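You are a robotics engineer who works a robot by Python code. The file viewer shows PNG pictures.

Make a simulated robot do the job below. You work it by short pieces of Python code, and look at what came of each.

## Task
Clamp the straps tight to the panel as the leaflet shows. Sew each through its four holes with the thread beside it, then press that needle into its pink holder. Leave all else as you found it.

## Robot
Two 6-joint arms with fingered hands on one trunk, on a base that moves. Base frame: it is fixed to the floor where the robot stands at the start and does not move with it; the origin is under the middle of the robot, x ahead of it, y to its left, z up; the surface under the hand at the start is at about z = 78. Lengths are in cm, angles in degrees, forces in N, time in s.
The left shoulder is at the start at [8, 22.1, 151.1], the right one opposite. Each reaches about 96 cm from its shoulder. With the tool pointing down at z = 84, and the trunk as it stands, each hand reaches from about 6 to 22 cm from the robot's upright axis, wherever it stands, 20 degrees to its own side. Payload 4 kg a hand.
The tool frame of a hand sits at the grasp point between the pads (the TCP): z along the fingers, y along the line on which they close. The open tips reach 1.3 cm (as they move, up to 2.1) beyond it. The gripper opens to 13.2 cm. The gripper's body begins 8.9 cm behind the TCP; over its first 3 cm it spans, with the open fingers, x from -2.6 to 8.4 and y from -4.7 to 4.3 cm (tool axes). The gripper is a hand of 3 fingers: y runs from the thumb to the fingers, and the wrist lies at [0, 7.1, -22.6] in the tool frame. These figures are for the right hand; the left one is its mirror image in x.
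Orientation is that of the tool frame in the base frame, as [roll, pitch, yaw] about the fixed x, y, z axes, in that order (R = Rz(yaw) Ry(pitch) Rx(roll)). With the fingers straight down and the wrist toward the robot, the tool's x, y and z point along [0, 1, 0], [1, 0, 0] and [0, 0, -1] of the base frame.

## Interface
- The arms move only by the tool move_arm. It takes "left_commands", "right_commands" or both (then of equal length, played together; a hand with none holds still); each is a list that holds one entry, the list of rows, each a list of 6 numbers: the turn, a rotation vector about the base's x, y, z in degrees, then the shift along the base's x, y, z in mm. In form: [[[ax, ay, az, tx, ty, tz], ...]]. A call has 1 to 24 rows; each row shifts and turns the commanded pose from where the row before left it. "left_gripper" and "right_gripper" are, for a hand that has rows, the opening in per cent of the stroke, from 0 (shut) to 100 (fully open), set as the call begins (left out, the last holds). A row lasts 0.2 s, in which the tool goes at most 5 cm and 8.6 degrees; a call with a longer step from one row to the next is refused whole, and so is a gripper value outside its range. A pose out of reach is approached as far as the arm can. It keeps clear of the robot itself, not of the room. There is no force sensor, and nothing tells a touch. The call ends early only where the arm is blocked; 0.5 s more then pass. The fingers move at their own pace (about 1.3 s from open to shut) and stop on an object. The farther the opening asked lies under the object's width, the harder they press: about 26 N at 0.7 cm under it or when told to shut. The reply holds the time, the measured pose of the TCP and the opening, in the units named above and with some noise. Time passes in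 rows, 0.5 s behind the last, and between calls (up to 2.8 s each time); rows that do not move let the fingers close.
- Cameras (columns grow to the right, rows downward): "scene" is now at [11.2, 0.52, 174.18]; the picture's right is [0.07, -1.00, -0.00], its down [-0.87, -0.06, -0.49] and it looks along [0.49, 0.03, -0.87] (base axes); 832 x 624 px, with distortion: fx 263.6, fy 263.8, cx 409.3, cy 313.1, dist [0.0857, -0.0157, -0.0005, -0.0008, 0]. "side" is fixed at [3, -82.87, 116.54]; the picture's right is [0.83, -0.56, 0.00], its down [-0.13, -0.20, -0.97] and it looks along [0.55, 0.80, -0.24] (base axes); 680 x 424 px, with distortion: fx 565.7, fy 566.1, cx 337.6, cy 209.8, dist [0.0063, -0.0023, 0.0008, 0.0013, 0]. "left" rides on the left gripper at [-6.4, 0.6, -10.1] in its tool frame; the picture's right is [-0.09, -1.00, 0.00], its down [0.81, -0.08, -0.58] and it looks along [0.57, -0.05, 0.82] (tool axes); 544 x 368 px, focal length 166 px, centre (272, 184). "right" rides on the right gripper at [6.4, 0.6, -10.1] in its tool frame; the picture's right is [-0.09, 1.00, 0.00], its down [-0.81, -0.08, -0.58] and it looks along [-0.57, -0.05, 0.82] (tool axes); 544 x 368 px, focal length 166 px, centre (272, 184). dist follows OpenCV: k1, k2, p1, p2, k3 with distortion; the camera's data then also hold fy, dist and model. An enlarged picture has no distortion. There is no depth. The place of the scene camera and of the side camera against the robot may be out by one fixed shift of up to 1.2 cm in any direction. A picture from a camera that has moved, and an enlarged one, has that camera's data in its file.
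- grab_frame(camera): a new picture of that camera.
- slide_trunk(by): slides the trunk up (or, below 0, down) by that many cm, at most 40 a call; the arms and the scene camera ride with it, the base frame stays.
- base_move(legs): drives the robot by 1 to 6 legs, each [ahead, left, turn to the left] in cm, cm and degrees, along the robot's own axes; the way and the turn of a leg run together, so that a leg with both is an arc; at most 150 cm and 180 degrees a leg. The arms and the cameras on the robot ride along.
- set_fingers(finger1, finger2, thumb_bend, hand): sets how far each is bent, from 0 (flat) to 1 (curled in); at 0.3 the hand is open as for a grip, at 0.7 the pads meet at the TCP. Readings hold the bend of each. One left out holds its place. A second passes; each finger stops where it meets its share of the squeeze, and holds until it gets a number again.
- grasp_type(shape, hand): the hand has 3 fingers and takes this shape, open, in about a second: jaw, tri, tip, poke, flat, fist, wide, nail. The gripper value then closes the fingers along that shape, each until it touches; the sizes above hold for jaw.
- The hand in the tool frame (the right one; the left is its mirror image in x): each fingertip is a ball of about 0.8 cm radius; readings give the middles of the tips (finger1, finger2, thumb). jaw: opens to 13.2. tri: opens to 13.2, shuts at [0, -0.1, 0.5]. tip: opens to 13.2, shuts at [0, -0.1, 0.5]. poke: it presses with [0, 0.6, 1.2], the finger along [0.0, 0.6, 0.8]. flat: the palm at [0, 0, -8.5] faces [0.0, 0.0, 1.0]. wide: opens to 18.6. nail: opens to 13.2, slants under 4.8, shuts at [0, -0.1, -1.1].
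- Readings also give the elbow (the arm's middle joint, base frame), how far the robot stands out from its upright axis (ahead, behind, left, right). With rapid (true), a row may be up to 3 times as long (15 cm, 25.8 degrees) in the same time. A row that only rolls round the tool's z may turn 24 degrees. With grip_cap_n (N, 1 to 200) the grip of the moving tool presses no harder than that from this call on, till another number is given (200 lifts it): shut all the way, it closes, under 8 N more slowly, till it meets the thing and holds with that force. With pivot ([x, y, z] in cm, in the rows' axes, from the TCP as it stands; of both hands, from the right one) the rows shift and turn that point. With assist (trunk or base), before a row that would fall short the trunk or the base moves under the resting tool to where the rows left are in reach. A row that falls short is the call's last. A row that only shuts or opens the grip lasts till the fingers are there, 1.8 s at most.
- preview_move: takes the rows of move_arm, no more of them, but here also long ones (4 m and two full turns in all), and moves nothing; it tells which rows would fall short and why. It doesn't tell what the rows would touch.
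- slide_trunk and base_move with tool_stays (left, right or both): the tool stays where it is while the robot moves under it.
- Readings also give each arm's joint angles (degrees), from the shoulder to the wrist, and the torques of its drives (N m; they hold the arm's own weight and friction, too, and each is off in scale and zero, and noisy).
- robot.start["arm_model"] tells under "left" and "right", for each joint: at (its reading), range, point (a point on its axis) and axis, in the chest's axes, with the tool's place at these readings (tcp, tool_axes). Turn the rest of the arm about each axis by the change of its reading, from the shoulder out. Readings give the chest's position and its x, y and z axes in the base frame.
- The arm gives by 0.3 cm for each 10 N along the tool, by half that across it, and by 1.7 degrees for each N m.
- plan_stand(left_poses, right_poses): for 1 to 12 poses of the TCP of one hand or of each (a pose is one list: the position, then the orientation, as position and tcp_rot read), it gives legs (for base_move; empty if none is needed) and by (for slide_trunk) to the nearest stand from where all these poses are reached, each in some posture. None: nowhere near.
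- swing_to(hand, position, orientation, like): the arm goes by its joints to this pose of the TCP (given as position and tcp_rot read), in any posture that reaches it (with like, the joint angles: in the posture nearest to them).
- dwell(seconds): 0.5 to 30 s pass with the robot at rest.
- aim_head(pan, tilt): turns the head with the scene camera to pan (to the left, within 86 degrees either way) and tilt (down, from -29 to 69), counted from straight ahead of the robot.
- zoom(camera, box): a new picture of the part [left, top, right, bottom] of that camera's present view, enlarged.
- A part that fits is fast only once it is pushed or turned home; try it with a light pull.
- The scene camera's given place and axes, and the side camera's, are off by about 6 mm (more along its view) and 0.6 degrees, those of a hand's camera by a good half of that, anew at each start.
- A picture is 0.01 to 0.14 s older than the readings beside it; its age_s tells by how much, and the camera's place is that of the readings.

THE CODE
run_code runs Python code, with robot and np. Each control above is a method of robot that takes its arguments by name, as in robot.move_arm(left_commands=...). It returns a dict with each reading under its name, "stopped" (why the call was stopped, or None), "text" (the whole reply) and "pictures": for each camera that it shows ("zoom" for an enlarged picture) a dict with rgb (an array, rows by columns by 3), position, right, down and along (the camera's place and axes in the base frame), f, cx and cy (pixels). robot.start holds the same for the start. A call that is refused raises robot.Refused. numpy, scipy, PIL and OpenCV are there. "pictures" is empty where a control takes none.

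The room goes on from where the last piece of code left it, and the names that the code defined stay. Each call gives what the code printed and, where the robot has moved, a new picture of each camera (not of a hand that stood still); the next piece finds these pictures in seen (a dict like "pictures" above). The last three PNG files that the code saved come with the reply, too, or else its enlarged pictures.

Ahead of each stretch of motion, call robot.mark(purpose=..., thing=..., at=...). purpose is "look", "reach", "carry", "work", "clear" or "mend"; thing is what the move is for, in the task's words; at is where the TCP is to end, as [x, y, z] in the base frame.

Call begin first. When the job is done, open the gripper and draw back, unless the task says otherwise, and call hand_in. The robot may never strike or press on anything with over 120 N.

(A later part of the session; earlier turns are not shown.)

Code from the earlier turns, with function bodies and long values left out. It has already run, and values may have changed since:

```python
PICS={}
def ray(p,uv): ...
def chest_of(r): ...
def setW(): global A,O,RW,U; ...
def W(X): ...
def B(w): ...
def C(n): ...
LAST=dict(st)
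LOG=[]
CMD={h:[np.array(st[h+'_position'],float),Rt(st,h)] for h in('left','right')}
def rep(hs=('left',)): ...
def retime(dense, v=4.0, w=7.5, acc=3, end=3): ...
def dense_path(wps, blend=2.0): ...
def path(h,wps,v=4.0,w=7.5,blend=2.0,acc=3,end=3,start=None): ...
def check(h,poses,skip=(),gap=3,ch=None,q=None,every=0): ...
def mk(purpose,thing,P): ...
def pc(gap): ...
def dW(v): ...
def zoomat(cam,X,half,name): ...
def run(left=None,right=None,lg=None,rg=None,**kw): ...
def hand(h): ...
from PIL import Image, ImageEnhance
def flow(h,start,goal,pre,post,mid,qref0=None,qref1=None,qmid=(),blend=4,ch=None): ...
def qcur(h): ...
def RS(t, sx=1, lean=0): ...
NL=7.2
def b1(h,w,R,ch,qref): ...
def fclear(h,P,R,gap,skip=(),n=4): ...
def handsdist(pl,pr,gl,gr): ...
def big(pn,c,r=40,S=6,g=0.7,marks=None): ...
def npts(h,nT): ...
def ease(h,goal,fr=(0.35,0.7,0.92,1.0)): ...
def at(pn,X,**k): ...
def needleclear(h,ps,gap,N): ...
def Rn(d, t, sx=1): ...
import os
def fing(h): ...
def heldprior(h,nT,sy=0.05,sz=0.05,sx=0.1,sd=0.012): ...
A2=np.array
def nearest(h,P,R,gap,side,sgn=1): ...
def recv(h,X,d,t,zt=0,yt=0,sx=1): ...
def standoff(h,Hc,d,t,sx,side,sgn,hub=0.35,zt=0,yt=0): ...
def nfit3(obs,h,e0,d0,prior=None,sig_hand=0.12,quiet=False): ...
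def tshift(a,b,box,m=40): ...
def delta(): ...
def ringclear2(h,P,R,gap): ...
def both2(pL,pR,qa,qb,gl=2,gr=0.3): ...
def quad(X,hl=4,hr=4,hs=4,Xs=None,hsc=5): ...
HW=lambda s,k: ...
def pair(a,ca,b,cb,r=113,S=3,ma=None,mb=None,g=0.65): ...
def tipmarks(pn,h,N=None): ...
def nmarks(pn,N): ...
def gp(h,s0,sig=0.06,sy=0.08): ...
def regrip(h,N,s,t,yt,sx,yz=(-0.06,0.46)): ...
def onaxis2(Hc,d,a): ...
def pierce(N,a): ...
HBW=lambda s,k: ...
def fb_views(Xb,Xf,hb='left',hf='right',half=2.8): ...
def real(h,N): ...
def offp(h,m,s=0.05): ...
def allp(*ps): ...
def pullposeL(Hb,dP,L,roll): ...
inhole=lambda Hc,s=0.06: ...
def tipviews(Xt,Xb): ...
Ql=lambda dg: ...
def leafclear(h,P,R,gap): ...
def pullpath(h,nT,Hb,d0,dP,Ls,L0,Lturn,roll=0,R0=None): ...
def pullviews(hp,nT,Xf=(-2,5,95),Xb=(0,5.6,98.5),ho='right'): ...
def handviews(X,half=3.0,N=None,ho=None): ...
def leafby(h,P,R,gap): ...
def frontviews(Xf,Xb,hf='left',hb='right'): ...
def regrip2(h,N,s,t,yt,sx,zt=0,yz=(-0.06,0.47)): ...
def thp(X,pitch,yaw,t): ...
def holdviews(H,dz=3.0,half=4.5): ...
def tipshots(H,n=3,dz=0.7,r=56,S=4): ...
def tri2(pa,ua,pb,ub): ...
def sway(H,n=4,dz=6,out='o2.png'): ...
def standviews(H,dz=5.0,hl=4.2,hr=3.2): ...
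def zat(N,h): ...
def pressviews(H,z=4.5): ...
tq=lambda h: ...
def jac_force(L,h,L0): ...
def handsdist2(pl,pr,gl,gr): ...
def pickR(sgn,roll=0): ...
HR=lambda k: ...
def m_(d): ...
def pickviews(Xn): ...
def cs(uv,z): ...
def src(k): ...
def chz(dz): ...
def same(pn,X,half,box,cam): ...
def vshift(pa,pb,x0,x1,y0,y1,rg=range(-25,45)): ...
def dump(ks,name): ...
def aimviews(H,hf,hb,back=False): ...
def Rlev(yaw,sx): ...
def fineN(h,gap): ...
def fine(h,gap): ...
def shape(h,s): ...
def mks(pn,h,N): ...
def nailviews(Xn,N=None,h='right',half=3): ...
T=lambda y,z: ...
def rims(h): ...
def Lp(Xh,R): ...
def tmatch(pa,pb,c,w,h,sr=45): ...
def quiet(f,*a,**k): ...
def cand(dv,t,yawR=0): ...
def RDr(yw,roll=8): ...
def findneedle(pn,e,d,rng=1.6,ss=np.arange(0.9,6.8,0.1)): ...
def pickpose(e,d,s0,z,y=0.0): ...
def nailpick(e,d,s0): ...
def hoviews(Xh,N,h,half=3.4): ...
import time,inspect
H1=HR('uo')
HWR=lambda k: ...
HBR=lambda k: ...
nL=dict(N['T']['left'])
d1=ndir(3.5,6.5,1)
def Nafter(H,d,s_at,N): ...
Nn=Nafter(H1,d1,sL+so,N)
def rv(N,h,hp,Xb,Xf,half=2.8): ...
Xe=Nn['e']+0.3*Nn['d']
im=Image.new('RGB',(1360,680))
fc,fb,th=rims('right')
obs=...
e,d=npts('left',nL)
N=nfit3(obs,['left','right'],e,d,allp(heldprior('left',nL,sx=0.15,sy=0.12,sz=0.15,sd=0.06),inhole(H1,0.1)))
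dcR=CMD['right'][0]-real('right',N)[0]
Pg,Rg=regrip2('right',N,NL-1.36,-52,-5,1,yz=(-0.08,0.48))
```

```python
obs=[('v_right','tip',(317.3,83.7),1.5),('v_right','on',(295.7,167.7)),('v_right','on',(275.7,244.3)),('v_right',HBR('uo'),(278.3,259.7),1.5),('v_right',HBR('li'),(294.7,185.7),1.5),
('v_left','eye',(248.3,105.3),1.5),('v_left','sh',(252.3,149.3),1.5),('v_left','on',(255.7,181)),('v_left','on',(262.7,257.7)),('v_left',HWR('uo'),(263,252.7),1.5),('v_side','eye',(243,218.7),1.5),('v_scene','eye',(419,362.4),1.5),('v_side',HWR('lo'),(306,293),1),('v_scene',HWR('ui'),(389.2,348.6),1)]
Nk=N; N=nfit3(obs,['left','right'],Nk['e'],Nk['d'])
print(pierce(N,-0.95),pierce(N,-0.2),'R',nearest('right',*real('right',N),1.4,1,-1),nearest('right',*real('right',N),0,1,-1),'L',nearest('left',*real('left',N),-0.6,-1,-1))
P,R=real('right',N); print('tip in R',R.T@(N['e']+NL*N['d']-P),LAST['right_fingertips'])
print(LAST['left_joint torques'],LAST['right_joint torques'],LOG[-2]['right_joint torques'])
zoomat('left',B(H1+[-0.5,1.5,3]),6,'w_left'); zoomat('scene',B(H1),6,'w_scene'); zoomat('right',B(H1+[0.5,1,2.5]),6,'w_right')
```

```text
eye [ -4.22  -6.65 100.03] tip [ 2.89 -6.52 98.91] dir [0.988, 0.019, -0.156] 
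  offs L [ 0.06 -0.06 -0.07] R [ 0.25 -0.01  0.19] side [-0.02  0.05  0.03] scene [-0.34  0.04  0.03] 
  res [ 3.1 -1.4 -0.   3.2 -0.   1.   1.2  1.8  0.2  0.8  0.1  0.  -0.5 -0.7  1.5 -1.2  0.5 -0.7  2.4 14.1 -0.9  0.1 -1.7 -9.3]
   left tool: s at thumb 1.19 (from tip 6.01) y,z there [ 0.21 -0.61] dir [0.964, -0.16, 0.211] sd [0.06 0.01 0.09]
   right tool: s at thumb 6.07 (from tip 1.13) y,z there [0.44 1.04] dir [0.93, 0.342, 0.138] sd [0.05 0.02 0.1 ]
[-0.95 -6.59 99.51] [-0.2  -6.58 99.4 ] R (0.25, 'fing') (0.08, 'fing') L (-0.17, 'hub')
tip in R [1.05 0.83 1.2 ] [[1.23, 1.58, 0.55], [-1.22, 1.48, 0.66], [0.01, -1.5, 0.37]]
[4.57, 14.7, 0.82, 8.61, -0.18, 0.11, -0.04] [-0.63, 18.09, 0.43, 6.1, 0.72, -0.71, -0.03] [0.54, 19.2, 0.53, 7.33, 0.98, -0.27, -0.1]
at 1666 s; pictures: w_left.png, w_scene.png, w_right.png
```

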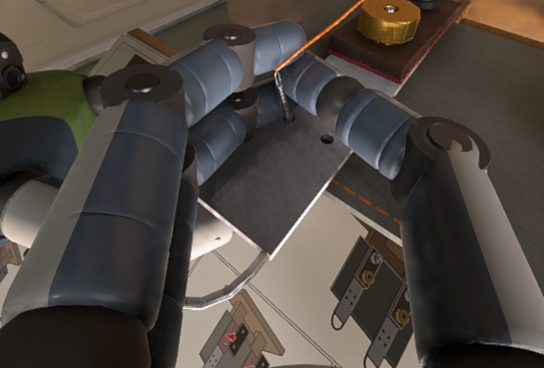

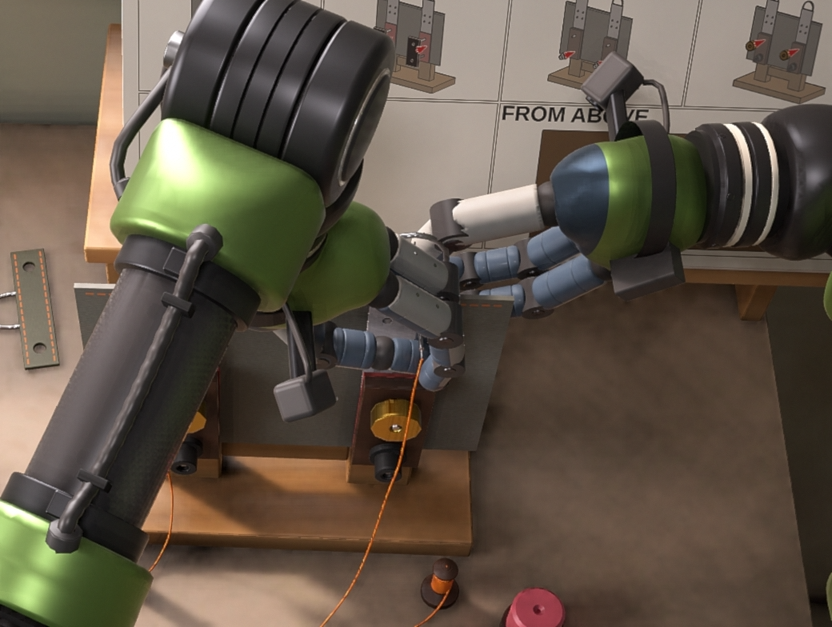

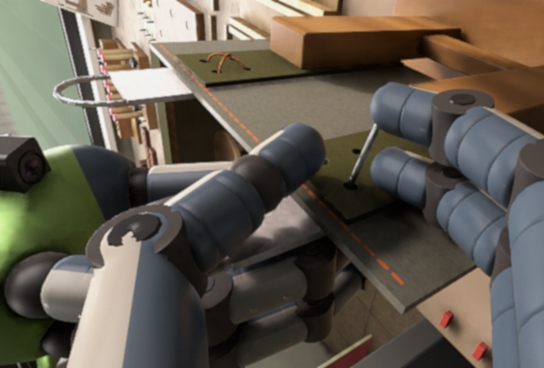

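```python
def Dl(r,h):
    f=A2(r[h+'_fingertips']); return '%.2f(%.2f,%.2f,%.2f)'%(f[:2,1].mean()-f[2,1],f[0,1],f[1,1],f[2,1])
print(len(LOG))
prev=None
for r in LOG:
    if 1290<r['t']:
        s=(Dl(r,'left'),Dl(r,'right'))
        if s!=prev and (float(s[0][:4].rstrip('('))<1.9 or float(s[1][:4].rstrip('('))<1.9): print(r['t'],'L',s[0] if float(s[0][:4].rstrip('('))<1.9 else '-','R',s[1] if float(s[1][:4].rstrip('('))<1.9 else '-')
        prev=s
rv(N,'right','left',H1+1.7*d1,H1-1.6*d1)
```

```text
517
1290.4 L - R 0.56(0.22,0.21,-0.35)
1331.7 L 1.06(0.43,0.40,-0.64) R 0.56(0.22,0.21,-0.35)
1336.6 L 1.10(0.53,0.40,-0.64) R 0.56(0.22,0.21,-0.35)
1339.8 L 0.91(0.53,0.35,-0.47) R 0.56(0.22,0.21,-0.35)
1341.1 L 0.97(0.45,0.35,-0.57) R 0.56(0.22,0.21,-0.35)
1346.3 L 0.95(0.42,0.35,-0.57) R 0.56(0.22,0.21,-0.35)
1348.7 L 0.91(0.40,0.29,-0.57) R 0.56(0.22,0.21,-0.35)
1356.2 L - R 0.56(0.22,0.21,-0.35)
1385.4 L - R 1.19(0.63,0.50,-0.62)
1404.6 L - R 0.97(0.59,0.39,-0.48)
1415.6 L - R 0.95(0.43,0.54,-0.47)
1425.4 L - R 1.06(0.44,0.40,-0.64)
1426.8 L - R 0.43(0.25,0.20,-0.21)
1429.0 L - R 0.67(0.25,0.29,-0.40)
1447.3 L - R 1.10(0.52,0.62,-0.53)
1448.6 L - R 1.09(0.56,0.56,-0.53)
1463.2 L - R 1.09(0.56,0.56,-0.53)
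1466.0 L 1.50(0.52,0.62,-0.93) R 1.09(0.56,0.56,-0.53)
1469.5 L 1.50(0.52,0.62,-0.93) R -
1472.1 L 1.50(0.52,0.62,-0.93) R -
1473.8 L 1.50(0.52,0.62,-0.93) R -
1478.3 L 0.68(0.14,0.29,-0.46) R -
1489.3 L 0.40(0.11,0.07,-0.31) R -
1496.5 L 0.15(0.11,-0.01,-0.10) R -
1498.3 L 0.15(0.11,-0.01,-0.10) R 1.13(0.50,0.59,-0.59)
1504.8 L 0.15(0.11,-0.01,-0.10) R -
1537.0 L 0.15(0.11,-0.01,-0.10) R 1.09(0.48,0.52,-0.59)
1538.1 L 0.15(0.11,-0.01,-0.10) R 0.89(0.42,0.36,-0.50)
1547.8 L 0.15(0.11,-0.01,-0.10) R -
1551.2 L 0.15(0.11,-0.01,-0.10) R 1.14(0.52,0.48,-0.64)
1561.9 L 0.15(0.11,-0.01,-0.10) R -
1567.7 L 0.15(0.11,-0.01,-0.10) R -
1570.3 L 0.15(0.11,-0.01,-0.10) R 0.90(0.47,0.43,-0.45)
1571.4 L 0.15(0.11,-0.01,-0.10) R 1.08(0.52,0.48,-0.58)
1575.5 L 0.15(0.11,-0.01,-0.10) R -
1576.5 L 0.15(0.11,-0.01,-0.10) R -
1582.1 L 0.15(0.11,-0.01,-0.10) R -
1595.4 L 0.15(0.11,-0.01,-0.10) R -
1601.6 L 0.15(0.11,-0.01,-0.10) R -
1603.4 L 0.15(0.11,-0.01,-0.10) R 1.24(0.70,0.64,-0.57)
1604.8 L 0.15(0.11,-0.01,-0.10) R 1.12(0.70,0.64,-0.45)
1609.3 L - R 1.08(0.70,0.56,-0.45)
1614.4 L - R 0.70(0.20,0.38,-0.41)
1634.8 L - R 1.00(0.49,0.48,-0.52)
1643.9 L - R 0.97(0.49,0.48,-0.49)
1646.5 L 1.40(0.68,0.63,-0.74) R 1.02(0.49,0.48,-0.53)
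1649.0 L 1.55(0.68,0.58,-0.92) R -
1649.9 L 1.55(0.68,0.58,-0.92) R -
1653.7 L 1.55(0.68,0.58,-0.92) R -
1660.0 L 0.96(0.47,0.40,-0.52) R -
1661.0 L 0.96(0.64,0.33,-0.48) R -
at 1670 s; pictures: o2.png, o1.png
```

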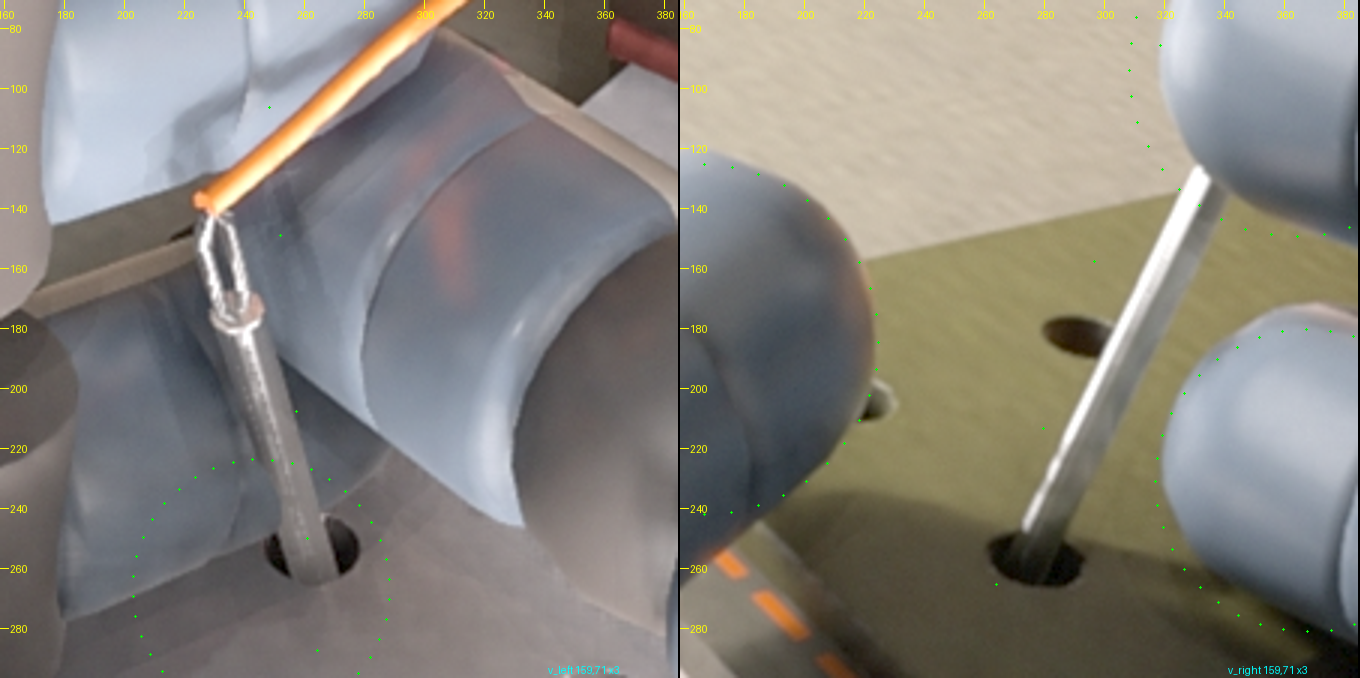

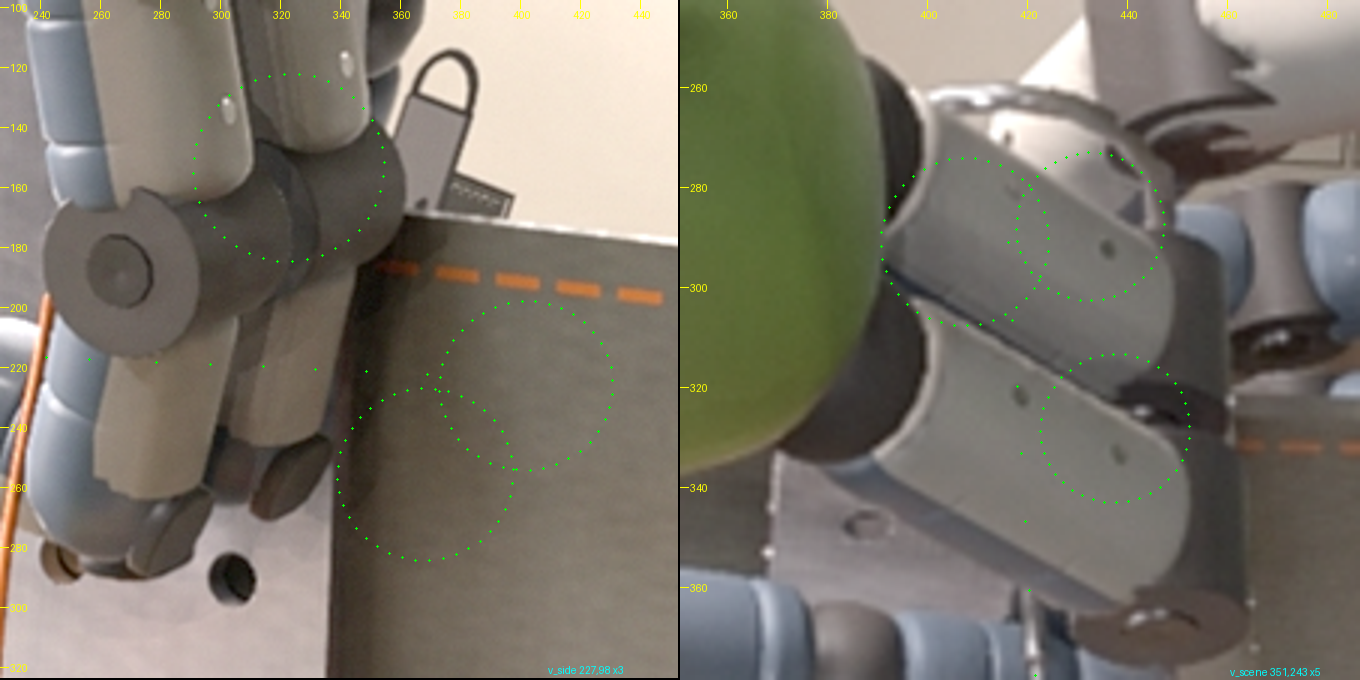

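```python
obs=[('v_right','on',(334,134.3)),('v_right','on',(305.7,194.3)),('v_right','on',(279.7,249.3)),('v_right',HBR('uo'),(277.7,257.7),1.5),('v_right',HBR('li'),(294.7,183),2),
('v_left','eye',(228,138.7),1.5),('v_left','sh',(238,175),1.5),('v_left','on',(249,211)),('v_left','on',(263.3,257.7)),('v_left',HWR('uo'),(263,253.3),1.5),('v_side',HWR('lo'),(304.7,291),1),('v_scene',HWR('li'),(388.6,347.8),1)]
N=nfit3(obs,['left','right'],N['e'],N['d'],allp(inhole(H1,0.05),offp('right',[0,0.08,0.1],0.08),offp('left',[-0.03,0.05,0.03],0.08)))
print(pierce(N,-0.95),pierce(N,-0.2)); dw=RW.T@N['d']; s0=(H1[0]-W(N['e'])[0])/dw[0]; print('s0',s0,'tilt',np.degrees(np.arcsin(dw[2])),'yaw',np.degrees(np.arctan2(dw[1],dw[0])))
ch=chest_of(LAST)
for t in(-45,-52,-62,-72):
    print(t,[(yt,standoff('right',H1,dw,t,1,1,-1,yt=yt)[0]) for yt in(0,-5,-10)],b1('right',W(recv('right',H1+2.8*dw,dw,t,0,-5,1)[0]),recv('right',H1+2.8*dw,dw,t,0,-5,1)[1],ch,qcur('right')),fclear('right',*recv('right',H1+2.8*dw,dw,t,0,-5,1),1.4,n=3))
zoomat('left',B(H1-1.6*d1),2.8,'w_left'); zoomat('right',B(H1+1.7*d1),2.8,'w_right'); os.remove('w_left.png'); os.remove('w_right.png'); pair('w_left',(272,184),'w_right',(272,184),ma=mks('w_left','right',N),mb=mks('w_right','right',N))
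```

```text
eye [ -3.99  -6.63 100.44] tip [ 2.83 -6.61 98.12] dir [0.947, 0.004, -0.321] 
  offs L [-0.07 -0.   -0.02] R [0.   0.08 0.09] side [-0.02  0.02 -0.02] scene [-0.64  0.15 -0.46] 
  res [ 0.3 -0.1 -0.6 -0.9 -0.5  0.2  0.3  0.   0.7  0.1 -0.8  0.1 -0.4  0.5 -0.5 -0.3  0.2 -0.2  1.1  1.8  0.1  0.   0.  -0.2 -0.4 -0.6 -0.6]
   left tool: s at thumb 0.83 (from tip 6.37) y,z there [ 0.42 -0.79] dir [0.905, -0.246, 0.346] sd [0.06 0.01 0.08]
   right tool: s at thumb 5.95 (from tip 1.25) y,z there [0.92 1.19] dir [0.855, 0.468, 0.225] sd [0.08 0.03 0.07]
[-0.95 -6.62 99.41] [-0.2  -6.62 99.15]
s0 3.578605985673451 tilt -18.731637260988144 yaw 0.2238646170032272
-45 [(0, np.float64(2.94)), (-5, np.float64(2.71)), (-10, np.float64(2.57))] (15, [6, 41, 37, 84, -100, 92]) [(-0.1, 'pan', 'hub'), (0.0, 'gR', 'fing'), (0.4, 'leaflet', 'cam')]
-52 [(0, np.float64(3.06)), (-5, np.float64(2.83)), (-10, np.float64(2.6))] (15, [7, 42, 30, 90, -100, 87]) [(-0.2, 'pan', 'hub'), (-0.0, 'gR', 'fing'), (0.2, 'leaflet', 'cam')]
-62 [(0, np.float64(3.2)), (-5, np.float64(2.98)), (-10, np.float64(2.74))] None [(-0.4, 'pan', 'hub'), (-0.2, 'leaflet', 'cam'), (-0.1, 'gR', 'fing')]
-72 [(0, np.float64(3.33)), (-5, np.float64(3.11)), (-10, np.float64(2.87))] None [(-0.6, 'leaflet', 'cam'), (-0.4, 'pan', 'hub'), (-0.2, 'gR', 'fing')]
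at 1673 s; pictures: o2.png
```

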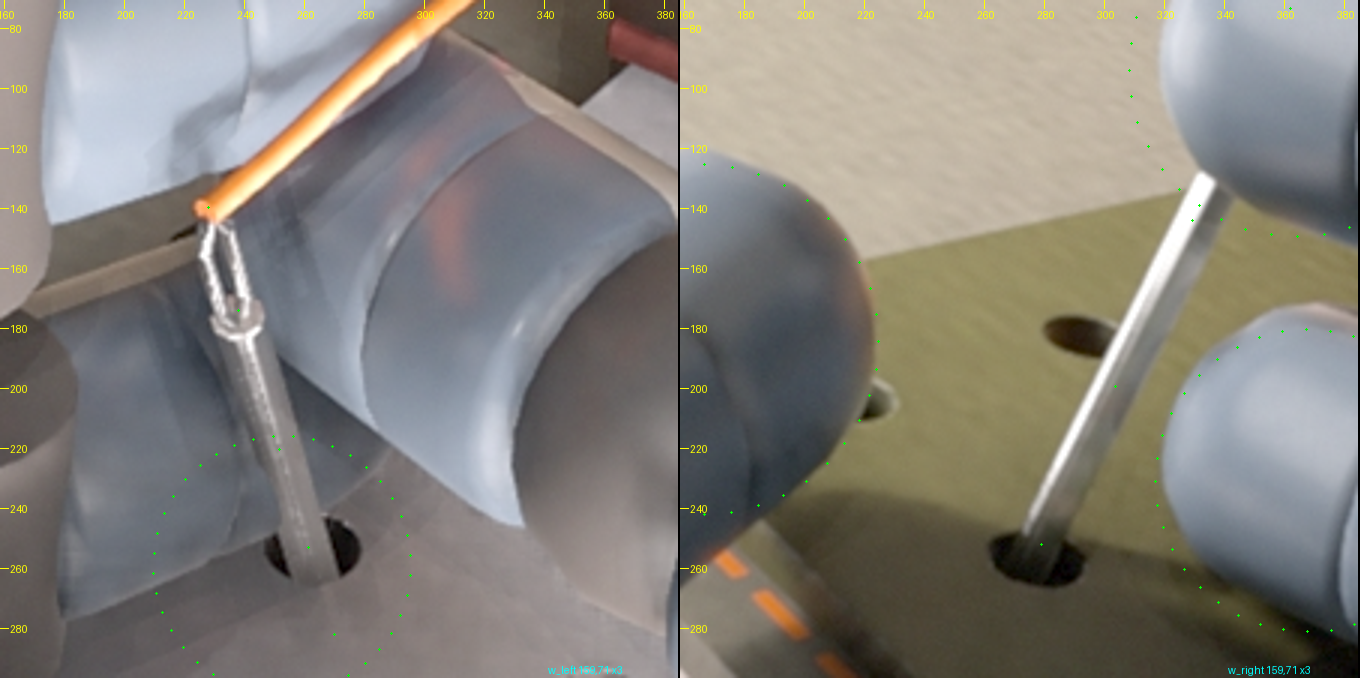

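```python
dw=RW.T@N['d']; ch=chest_of(LAST)
for t in(-30,-36,-42):
    for yt in(-6,-10):
        so=standoff('right',H1,dw,t,1,1,-1,yt=yt); P,R=recv('right',H1+(so[0]+0.12)*dw,dw,t,0,yt,1)
        print(t,yt,so,b1('right',W(P),R,ch,qcur('right')),leafclear('right',P,R,1.4),ringclear2('right',P,R,1.4)[1],fclear('right',P,R,1.4,skip=('pan','gR','sR','leaflet'),n=2))
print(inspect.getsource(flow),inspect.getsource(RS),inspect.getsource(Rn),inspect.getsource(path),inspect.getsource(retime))
P,R=recv('right',H1+2.6*dw,dw,-38,0,-8,1)
for X,t in(([6.5,-2,110],15),([6,0,107],22),([5.5,1,105],28)):
    Pw_,Rw_=B(X),RS(t,-1); print(X,t,b1('left',W(Pw_),Rw_,ch,[14,36,74,54,-95,100]),handsdist((Pw_,Rw_),(P,R),1.4,1.4),leafclear('left',Pw_,Rw_,1.4),ringclear2('left',Pw_,Rw_,1.4),'view dir in R',R.T@(P-(Pw_+Rw_@[-6.4,0.6,-10.1])))
```

```text
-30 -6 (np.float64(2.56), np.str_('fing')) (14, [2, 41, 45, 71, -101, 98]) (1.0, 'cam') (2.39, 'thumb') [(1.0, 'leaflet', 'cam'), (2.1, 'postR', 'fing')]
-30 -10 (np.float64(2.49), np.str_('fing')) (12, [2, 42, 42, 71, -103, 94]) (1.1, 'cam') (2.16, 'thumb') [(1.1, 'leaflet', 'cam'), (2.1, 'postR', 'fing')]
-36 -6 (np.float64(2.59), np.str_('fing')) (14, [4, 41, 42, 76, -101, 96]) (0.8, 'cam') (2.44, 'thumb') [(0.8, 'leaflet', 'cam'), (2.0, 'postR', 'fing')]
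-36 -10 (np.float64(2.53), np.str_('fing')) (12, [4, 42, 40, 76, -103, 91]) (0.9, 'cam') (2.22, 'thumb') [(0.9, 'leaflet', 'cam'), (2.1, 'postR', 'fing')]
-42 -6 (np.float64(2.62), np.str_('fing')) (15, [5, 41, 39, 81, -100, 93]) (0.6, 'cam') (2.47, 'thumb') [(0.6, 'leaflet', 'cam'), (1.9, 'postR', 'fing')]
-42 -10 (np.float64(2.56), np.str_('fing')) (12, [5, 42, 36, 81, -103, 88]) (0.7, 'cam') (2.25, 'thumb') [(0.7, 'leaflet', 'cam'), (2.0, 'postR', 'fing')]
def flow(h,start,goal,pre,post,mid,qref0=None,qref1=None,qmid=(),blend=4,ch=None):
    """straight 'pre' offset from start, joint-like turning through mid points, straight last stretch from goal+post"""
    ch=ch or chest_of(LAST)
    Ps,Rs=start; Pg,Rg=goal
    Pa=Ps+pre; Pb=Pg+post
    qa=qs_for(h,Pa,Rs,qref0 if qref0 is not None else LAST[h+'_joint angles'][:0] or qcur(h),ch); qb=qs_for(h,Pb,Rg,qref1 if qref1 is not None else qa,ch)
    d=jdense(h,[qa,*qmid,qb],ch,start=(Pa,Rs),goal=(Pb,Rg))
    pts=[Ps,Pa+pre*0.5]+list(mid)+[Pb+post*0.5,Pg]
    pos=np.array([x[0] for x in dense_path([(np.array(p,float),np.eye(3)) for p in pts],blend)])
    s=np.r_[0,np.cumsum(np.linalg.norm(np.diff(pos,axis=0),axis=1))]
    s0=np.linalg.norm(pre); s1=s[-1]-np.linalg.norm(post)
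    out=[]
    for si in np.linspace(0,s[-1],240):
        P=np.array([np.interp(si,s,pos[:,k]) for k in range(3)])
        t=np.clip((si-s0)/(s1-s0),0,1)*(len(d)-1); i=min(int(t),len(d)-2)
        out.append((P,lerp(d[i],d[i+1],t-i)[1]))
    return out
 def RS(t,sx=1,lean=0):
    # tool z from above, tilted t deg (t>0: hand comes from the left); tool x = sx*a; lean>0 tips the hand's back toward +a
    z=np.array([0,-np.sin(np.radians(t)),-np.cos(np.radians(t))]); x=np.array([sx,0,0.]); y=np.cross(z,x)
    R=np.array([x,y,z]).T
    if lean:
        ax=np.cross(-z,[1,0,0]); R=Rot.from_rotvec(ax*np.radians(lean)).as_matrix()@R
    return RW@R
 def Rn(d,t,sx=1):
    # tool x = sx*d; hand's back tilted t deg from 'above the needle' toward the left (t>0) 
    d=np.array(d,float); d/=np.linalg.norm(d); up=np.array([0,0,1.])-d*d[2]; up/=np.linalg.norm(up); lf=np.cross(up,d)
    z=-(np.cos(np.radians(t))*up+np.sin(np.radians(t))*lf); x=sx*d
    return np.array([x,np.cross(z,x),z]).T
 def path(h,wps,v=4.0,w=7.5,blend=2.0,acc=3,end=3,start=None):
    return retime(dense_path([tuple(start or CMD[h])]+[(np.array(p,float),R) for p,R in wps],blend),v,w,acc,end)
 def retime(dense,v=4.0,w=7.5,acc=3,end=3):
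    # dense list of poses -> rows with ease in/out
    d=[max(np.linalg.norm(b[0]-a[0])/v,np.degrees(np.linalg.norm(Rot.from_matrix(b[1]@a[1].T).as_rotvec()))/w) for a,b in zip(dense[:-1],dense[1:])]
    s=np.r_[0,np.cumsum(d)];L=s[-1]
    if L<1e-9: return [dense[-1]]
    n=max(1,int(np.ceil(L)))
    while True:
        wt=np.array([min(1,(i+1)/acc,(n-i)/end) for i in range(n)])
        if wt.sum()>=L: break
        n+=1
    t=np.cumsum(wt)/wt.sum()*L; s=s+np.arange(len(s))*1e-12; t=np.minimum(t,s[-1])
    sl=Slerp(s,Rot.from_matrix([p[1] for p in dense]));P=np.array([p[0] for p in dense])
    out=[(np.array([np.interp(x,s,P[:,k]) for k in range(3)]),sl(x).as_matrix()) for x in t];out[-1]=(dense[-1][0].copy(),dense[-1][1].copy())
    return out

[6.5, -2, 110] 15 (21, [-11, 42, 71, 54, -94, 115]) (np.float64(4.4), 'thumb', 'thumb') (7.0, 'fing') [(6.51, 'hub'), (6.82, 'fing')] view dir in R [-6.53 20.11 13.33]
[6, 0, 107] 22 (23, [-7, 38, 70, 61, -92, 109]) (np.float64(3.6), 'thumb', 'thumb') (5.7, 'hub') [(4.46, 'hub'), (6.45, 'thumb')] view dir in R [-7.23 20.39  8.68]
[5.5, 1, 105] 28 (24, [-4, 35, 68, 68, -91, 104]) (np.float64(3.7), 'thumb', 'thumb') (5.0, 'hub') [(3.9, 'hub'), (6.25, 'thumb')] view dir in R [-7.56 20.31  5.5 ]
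at 1673 s; pictures: none, as the robot has not moved
```

```python
s0=3.5; Nn=Nafter(H1,dw,s0,N)
Pg,Rg=regrip2('right',Nn,s0+2.72,-36,-8,1,yz=(-0.07,0.48)); dcR=CMD['right'][0]-real('right',N)[0]
P0,R0=CMD['right']
pR=path('right',[(P0-R0[:,2]*0.5+dW([0.3,0,0]),R0),(Pg-Rg[:,2]*1.5,Rg),(Pg,Rg)],v=0.6,w=4.5,blend=0.5,acc=2,end=4)
print(needleclear('right',pR,1.35,Nn)); print([nearest('right',p-dcR,r,1.35,1,-1)[0] for p,r in pR]); check('right',pR,gap=1.35,skip=('gR','pan'))
P,R=CMD['left']; Pw_,Rw_=B([6,0,107]),RS(22,-1); P1=P+dW([-0.25,0,0]); P2=P1-R[:,2]*2.6+dW([-0.5,0,0])
dn=dense_path([(P1,R),(P2,R)],0.1)+flow('left',(P2,R),(Pw_,Rw_),-R[:,2]*2.5+dW([-1,0,0]),dW([-0.7,0,1.5]),[B([-5,0.5,110.5]),B([1,0.5,111.5])],qref1=[-7,38,70,61,-92,109],qmid=[A2([-14,16,93,25,-86,15.])],blend=4)
pL=[(P1,R)]*2+retime(dn,2.6,8.3,acc=5,end=3); check('left',pL[3:],gap=2.6); print(min(min(ringclear2('left',p,r,2.6)) for p,r in pL[4:]),len(pL),len(pR)); print(needleclear('left',pL[:7],2.6,Nn)); print([nearest('left',p,r,2.6,-1,-1)[0] for p,r in pL[:7]])
pR=[tuple(CMD['right'])]*6+pR; both2(pL,pR,qcur('left'),qcur('right'),2.6,1.35)
```

```text
needle in tool [0.99 0.14 0.  ]
[(0.05, 'fing'), (0.39, 'fing'), (0.51, 'fing'), (0.62, 'fing'), (0.71, 'fing'), (0.81, 'fing'), (0.93, 'fing'), (0.99, 'fing'), (0.67, 'fing'), (0.51, 'fing'), (0.46, 'fing'), (0.45, 'fing')]
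[0.14, 0.29, 0.49, 0.52, 0.62, 0.66, 0.71, 0.74, 0.6, 0.37, 0.17, 0.13]
right 12 rows; ikerr 0.0 joint margin (np.float64(9.9), 0, array([   8.,   31.,   54.,   90., -105.,   73.])) max step 4 end q [   4.   40.   43.   76. -102.   95.] 
   clear [(-0.5, 'sR', 'finger', 0), (0.4, 'leaflet', 'cam', 10), (2.2, 'postR', 'tip', 11), (3.6, 'redR', 'tip', 0)]
left 30 rows; ikerr 0.0 joint margin (np.float64(1.8), 3, array([ -21.,   18.,  102.,   -3., -113.,  -63.])) max step 8 end q [ -7.  38.  70.  61. -92. 109.] 
   clear [(0.8, 'sR', 'tip', 0), (1.2, 'pan', 'tip', 0), (1.3, 'sL', 'palm', 0), (5.0, 'leaflet', 'cam', 29)]
(1.23, 'hub') 33 12
[(1.07, 'fing'), (1.07, 'fing'), (0.89, 'fing'), (0.81, 'fing'), (1.35, 'fing'), (2.73, 'fing'), (3.9, 'fing')]
[0.73, 0.73, 0.64, 0.84, 1.33, 2.22, 2.37]
arms (np.float64(0.7), 'finger', 'finger') [0.7, 0.7, 0.8, 1.2, 1.6, 2.7, 3.3, 4.0, 4.7, 5.3, 6.0, 6.7, 7.4, 8.1, 8.3, 8.4, 8.4, 8.0, 7.7, 7.2, 6.8, 6.4, 5.9, 5.6, 5.2, 4.9, 4.5, 4.2, 3.9, 3.7, 3.5, 3.1, 2.9] 
 hands [0.7, 0.7, 0.8, 1.0, 1.3, 2.1, 2.9, 3.9, 4.5, 5.1, 5.7, 6.5, 7.2, 7.9, 8.2, 8.4, 8.3, 8.0, 7.7, 7.3, 6.9, 6.5, 6.1, 5.7, 5.4, 5.1, 4.8, 4.5, 4.2, 4.0, 3.8, 3.3, 3.1]
at 1673 s; pictures: none, as the robot has not moved
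```

```python
mk('mend','right needle',Pg); run(left=pL,right=pR,lg=pc(2.6)); rep(('left','right'))
def rv2(N,h,ho,Xb,Xf,half=2.8,ho_half=2.6):
    zoomat(h,B(Xb),half,'v_'+h); zoomat(ho,B(Xb),ho_half,'v_'+ho); zoomat('side',B(Xf),2,'v_side'); zoomat('scene',B((A2(Xf)+Xb)/2),2,'v_scene'); [os.remove(n+'.png') for n in('v_left','v_right','v_scene','v_side')]
    pair('v_left',(272,184),'v_right',(272,184),ma=mks('v_left',h,N),mb=mks('v_right',h,N))
    im=Image.new('RGB',(1360,680)); im.paste(at('v_side',B(Xf),r=113,S=3,marks=mks('v_side',h,N)),(0,0)); im.paste(at('v_scene',B((A2(Xf)+Xb)/2),r=68,S=5,marks=mks('v_scene',h,N)),(680,0)); im.save('o1.png')
rv2(Nn,'right','left',H1+2.1*dw,H1-1.8*dw)
```

```text
left t 1680.6 W [  6.1   -0.16 107.05] meas-cmd [ 0.1  -0.16  0.05] [-0.   0.1  0. ] gap 2.52 q [ -7.  37.  71.  61. -92. 110.]
right t 1680.6 W [ 2.11 -6.88 98.54] meas-cmd [ 0.17  0.15 -0.32] [ 0.2 -0.1  0.3] gap 1.36 q [   4.   40.   44.   76. -102.   94.]
at 1682 s; pictures: scene, right, left, side, o2.png, o1.png
```

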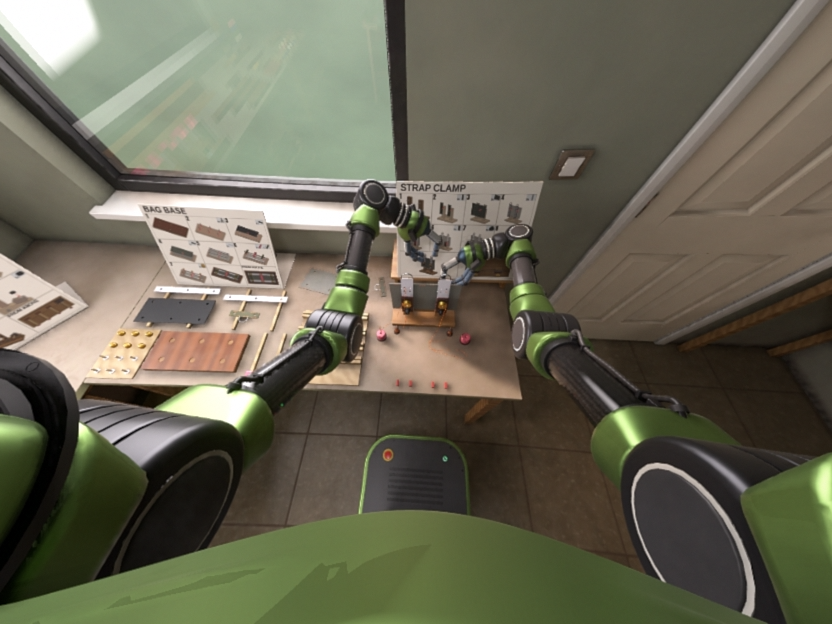

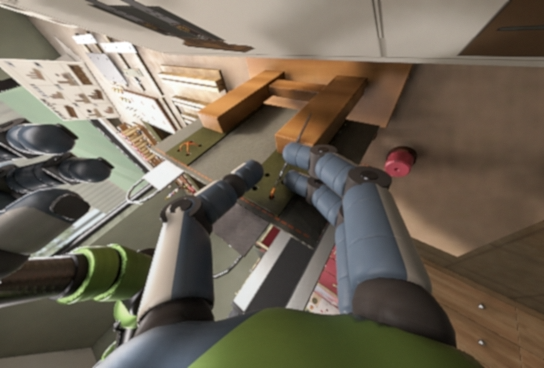

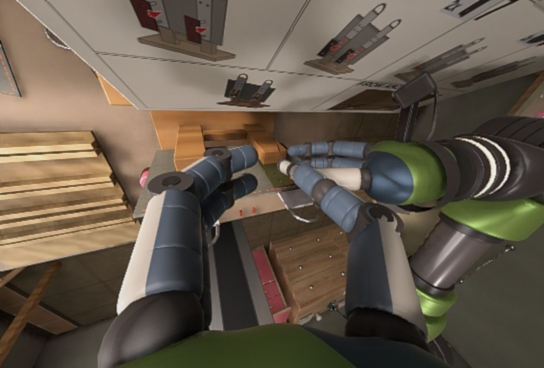

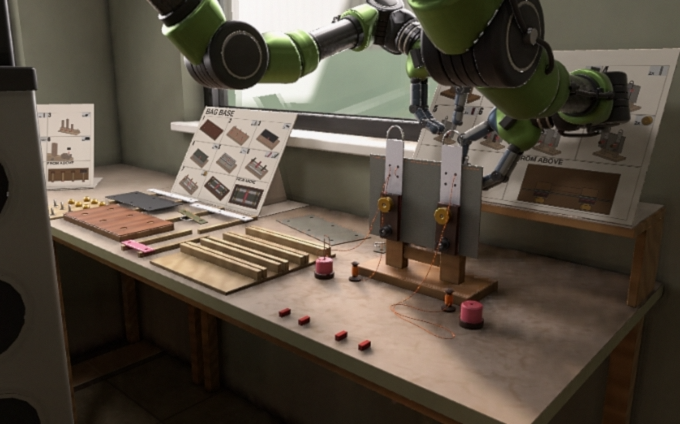

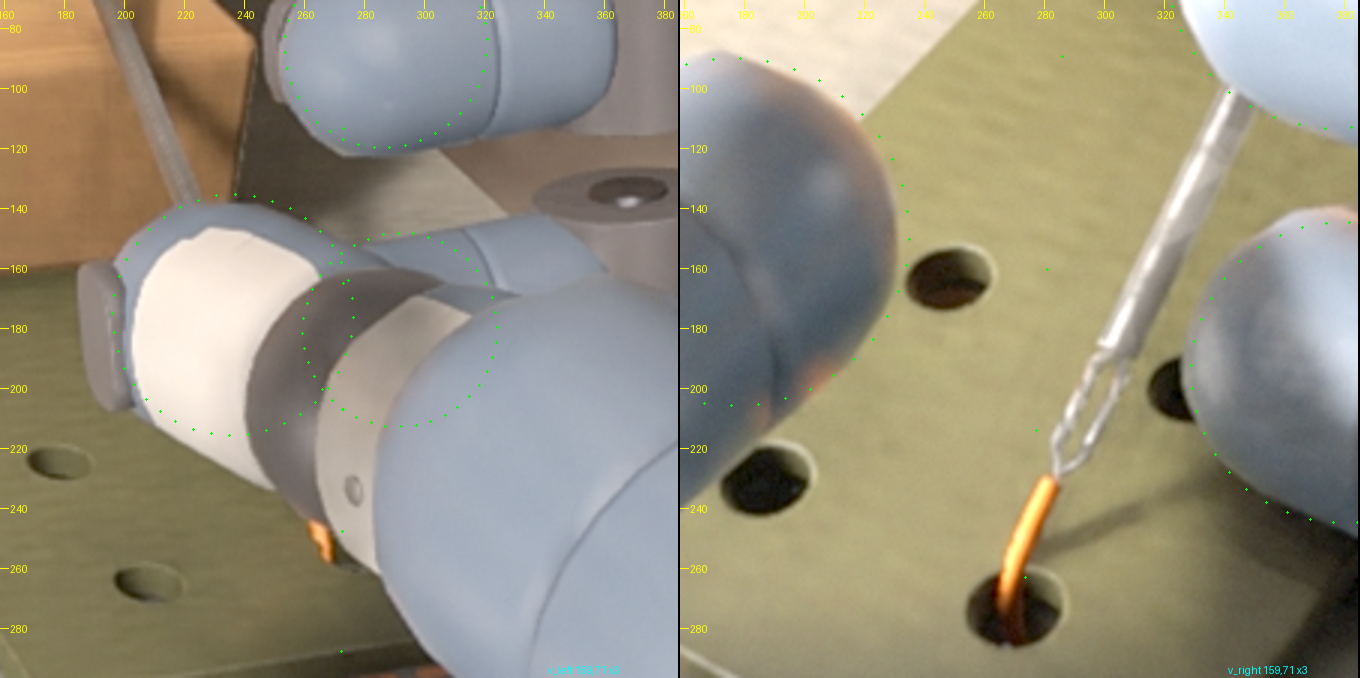

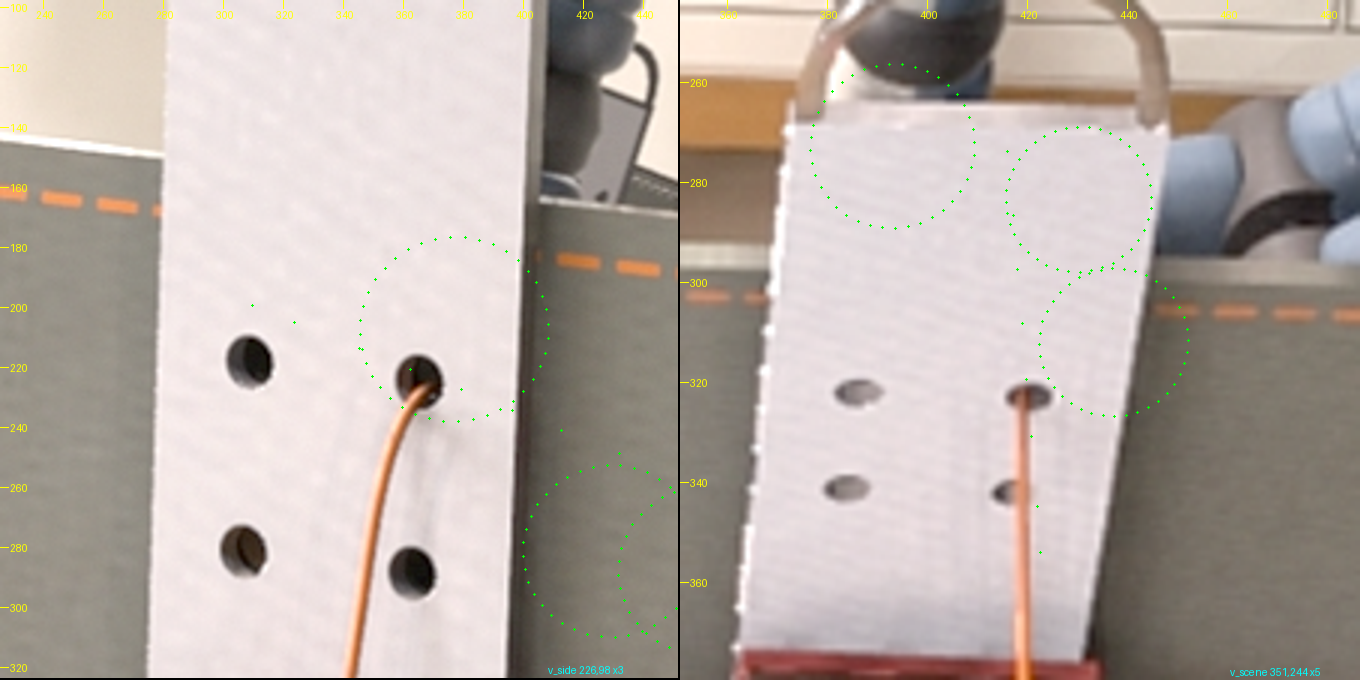

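```python
import re
ks=[k for k in range(0,760) if (lambda s:s and 'set_fingers' in s)(''.join(__import__('linecache').getlines('<code%d>'%k)) or '')]
print(ks)
hits=[]
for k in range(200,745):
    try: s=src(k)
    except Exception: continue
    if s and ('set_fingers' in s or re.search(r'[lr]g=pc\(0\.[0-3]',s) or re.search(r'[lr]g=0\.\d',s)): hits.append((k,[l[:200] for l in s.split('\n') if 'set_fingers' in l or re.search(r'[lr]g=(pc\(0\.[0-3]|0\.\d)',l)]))
for h_ in hits: print(h_)
zoomat('left',B([1.8,-6.3,95]),6,'w_left'); zoomat('right',B([1.8,-6.3,95]),6,'w_right'); os.remove('w_left.png'); os.remove('w_right.png')
im=Image.new('RGB',(1360,680)); im.paste(big('w_left',(272,184),r=170,S=2,g=0.7),(0,0)); im.paste(big('w_right',(272,184),r=170,S=2,g=0.7),(680,0)); im.save('o2.png')
```

```text
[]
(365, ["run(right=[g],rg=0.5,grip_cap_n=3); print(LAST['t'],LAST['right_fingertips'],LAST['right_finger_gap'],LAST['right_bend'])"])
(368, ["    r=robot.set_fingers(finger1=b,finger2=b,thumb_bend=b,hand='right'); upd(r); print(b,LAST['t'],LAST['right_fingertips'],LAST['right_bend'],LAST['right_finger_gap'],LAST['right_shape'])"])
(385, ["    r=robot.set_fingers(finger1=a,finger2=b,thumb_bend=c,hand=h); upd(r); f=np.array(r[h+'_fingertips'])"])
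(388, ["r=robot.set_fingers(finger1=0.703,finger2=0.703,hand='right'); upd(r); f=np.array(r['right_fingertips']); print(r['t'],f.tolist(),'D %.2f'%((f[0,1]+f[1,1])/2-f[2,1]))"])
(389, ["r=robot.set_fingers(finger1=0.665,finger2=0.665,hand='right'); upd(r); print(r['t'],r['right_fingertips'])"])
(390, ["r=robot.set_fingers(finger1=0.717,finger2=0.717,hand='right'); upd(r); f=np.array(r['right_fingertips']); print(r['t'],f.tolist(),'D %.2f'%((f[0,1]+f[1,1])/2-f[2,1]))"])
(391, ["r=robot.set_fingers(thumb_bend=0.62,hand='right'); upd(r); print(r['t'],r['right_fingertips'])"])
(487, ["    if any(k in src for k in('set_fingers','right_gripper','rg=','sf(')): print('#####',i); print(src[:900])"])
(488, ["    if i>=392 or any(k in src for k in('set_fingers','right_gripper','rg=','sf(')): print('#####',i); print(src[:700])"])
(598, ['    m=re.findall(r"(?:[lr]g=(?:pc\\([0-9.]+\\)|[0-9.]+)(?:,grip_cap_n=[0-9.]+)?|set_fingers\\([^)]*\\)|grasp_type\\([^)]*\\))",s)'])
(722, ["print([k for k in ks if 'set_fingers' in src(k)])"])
at 1685 s; pictures: o2.png
```

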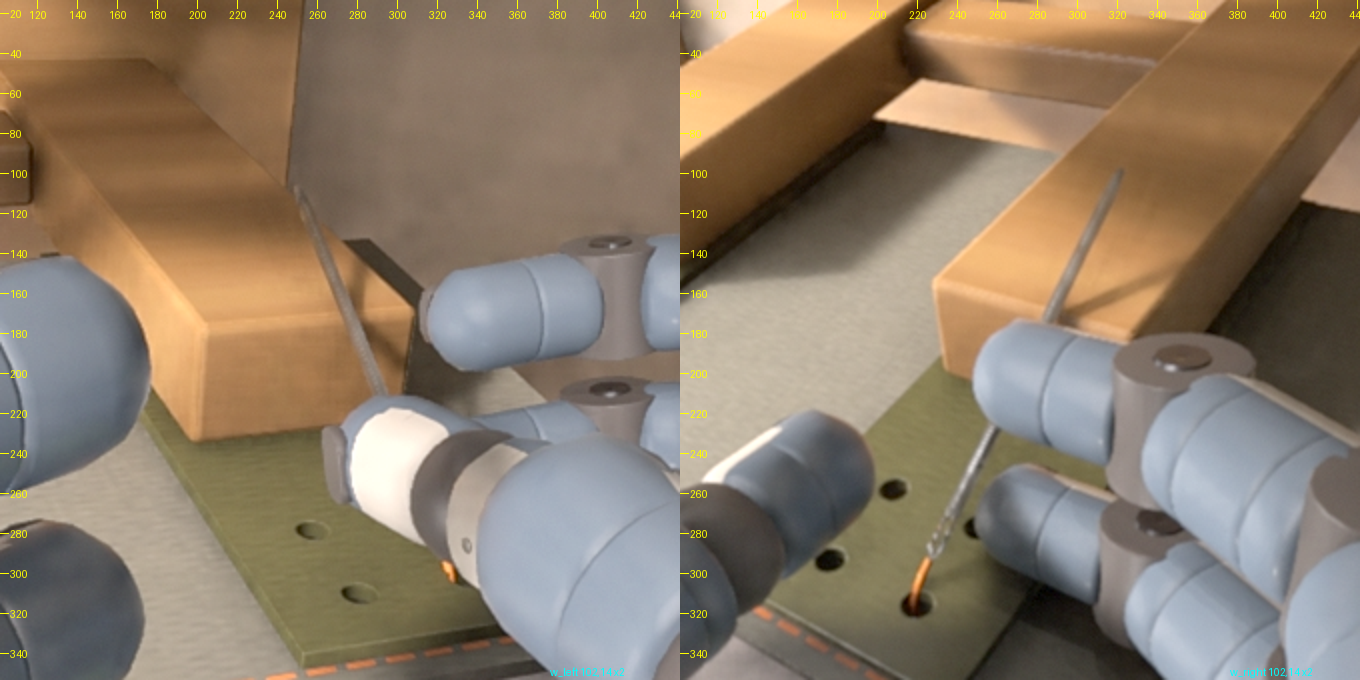

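```python
obs=[('w_right','tip',(321.5,98)),('w_right','on',(287,171)),('w_right','on',(254,236)),('w_right','eye',(226.5,292),1.5),('w_right','sh',(235.5,271),1.5),('w_right',HBR('uo'),(220,316.5)),('w_right',HBR('ui'),(176.5,294)),('w_right',HBR('li'),(209,258.5)),
('w_left','tip',(249,106.5),1.5),('w_left','on',(291.5,208)),('w_left',HBR('ui'),(282,311)),('w_left',HBR('li'),(258,279.5))]
N=nfit3(obs,['right','left'],B([0.3,-6.6,98.4]),dW(A2([0.4,0.05,-0.9]))); print([W(N['e']+s*N['d']).round(2) for s in(1.3,2,3,4,5,6)])
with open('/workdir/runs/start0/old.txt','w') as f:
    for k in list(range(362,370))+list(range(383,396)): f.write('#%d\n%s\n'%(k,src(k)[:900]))
with open('/workdir/runs/start0/old2.txt','w') as f:
    prev=None
    for r in LOG:
        if 'left_fingertips' in r and 'right_fingertips' in r and r['t']<=1290:
            s=(Dl(r,'left'),Dl(r,'right')); a=[float(x.split('(')[0])<2.0 for x in s]
            if s!=prev and any(a) and r['t']>700: f.write('%s L %s R %s\n'%(r['t'],s[0] if a[0] else '-',s[1] if a[1] else '-'))
            prev=s
```

```text
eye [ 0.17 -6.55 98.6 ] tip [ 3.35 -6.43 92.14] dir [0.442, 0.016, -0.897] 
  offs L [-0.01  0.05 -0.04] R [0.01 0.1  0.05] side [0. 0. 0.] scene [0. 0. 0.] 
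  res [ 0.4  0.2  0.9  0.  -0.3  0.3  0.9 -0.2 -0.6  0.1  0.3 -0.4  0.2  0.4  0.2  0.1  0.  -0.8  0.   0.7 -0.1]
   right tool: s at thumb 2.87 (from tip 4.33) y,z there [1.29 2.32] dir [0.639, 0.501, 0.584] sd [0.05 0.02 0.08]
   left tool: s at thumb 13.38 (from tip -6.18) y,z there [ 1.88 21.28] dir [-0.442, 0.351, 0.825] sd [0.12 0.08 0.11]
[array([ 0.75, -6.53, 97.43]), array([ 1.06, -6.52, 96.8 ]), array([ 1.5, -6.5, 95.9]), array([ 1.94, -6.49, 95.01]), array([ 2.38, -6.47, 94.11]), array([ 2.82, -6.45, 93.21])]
at 1685 s; pictures: none, as the robot has not moved
```

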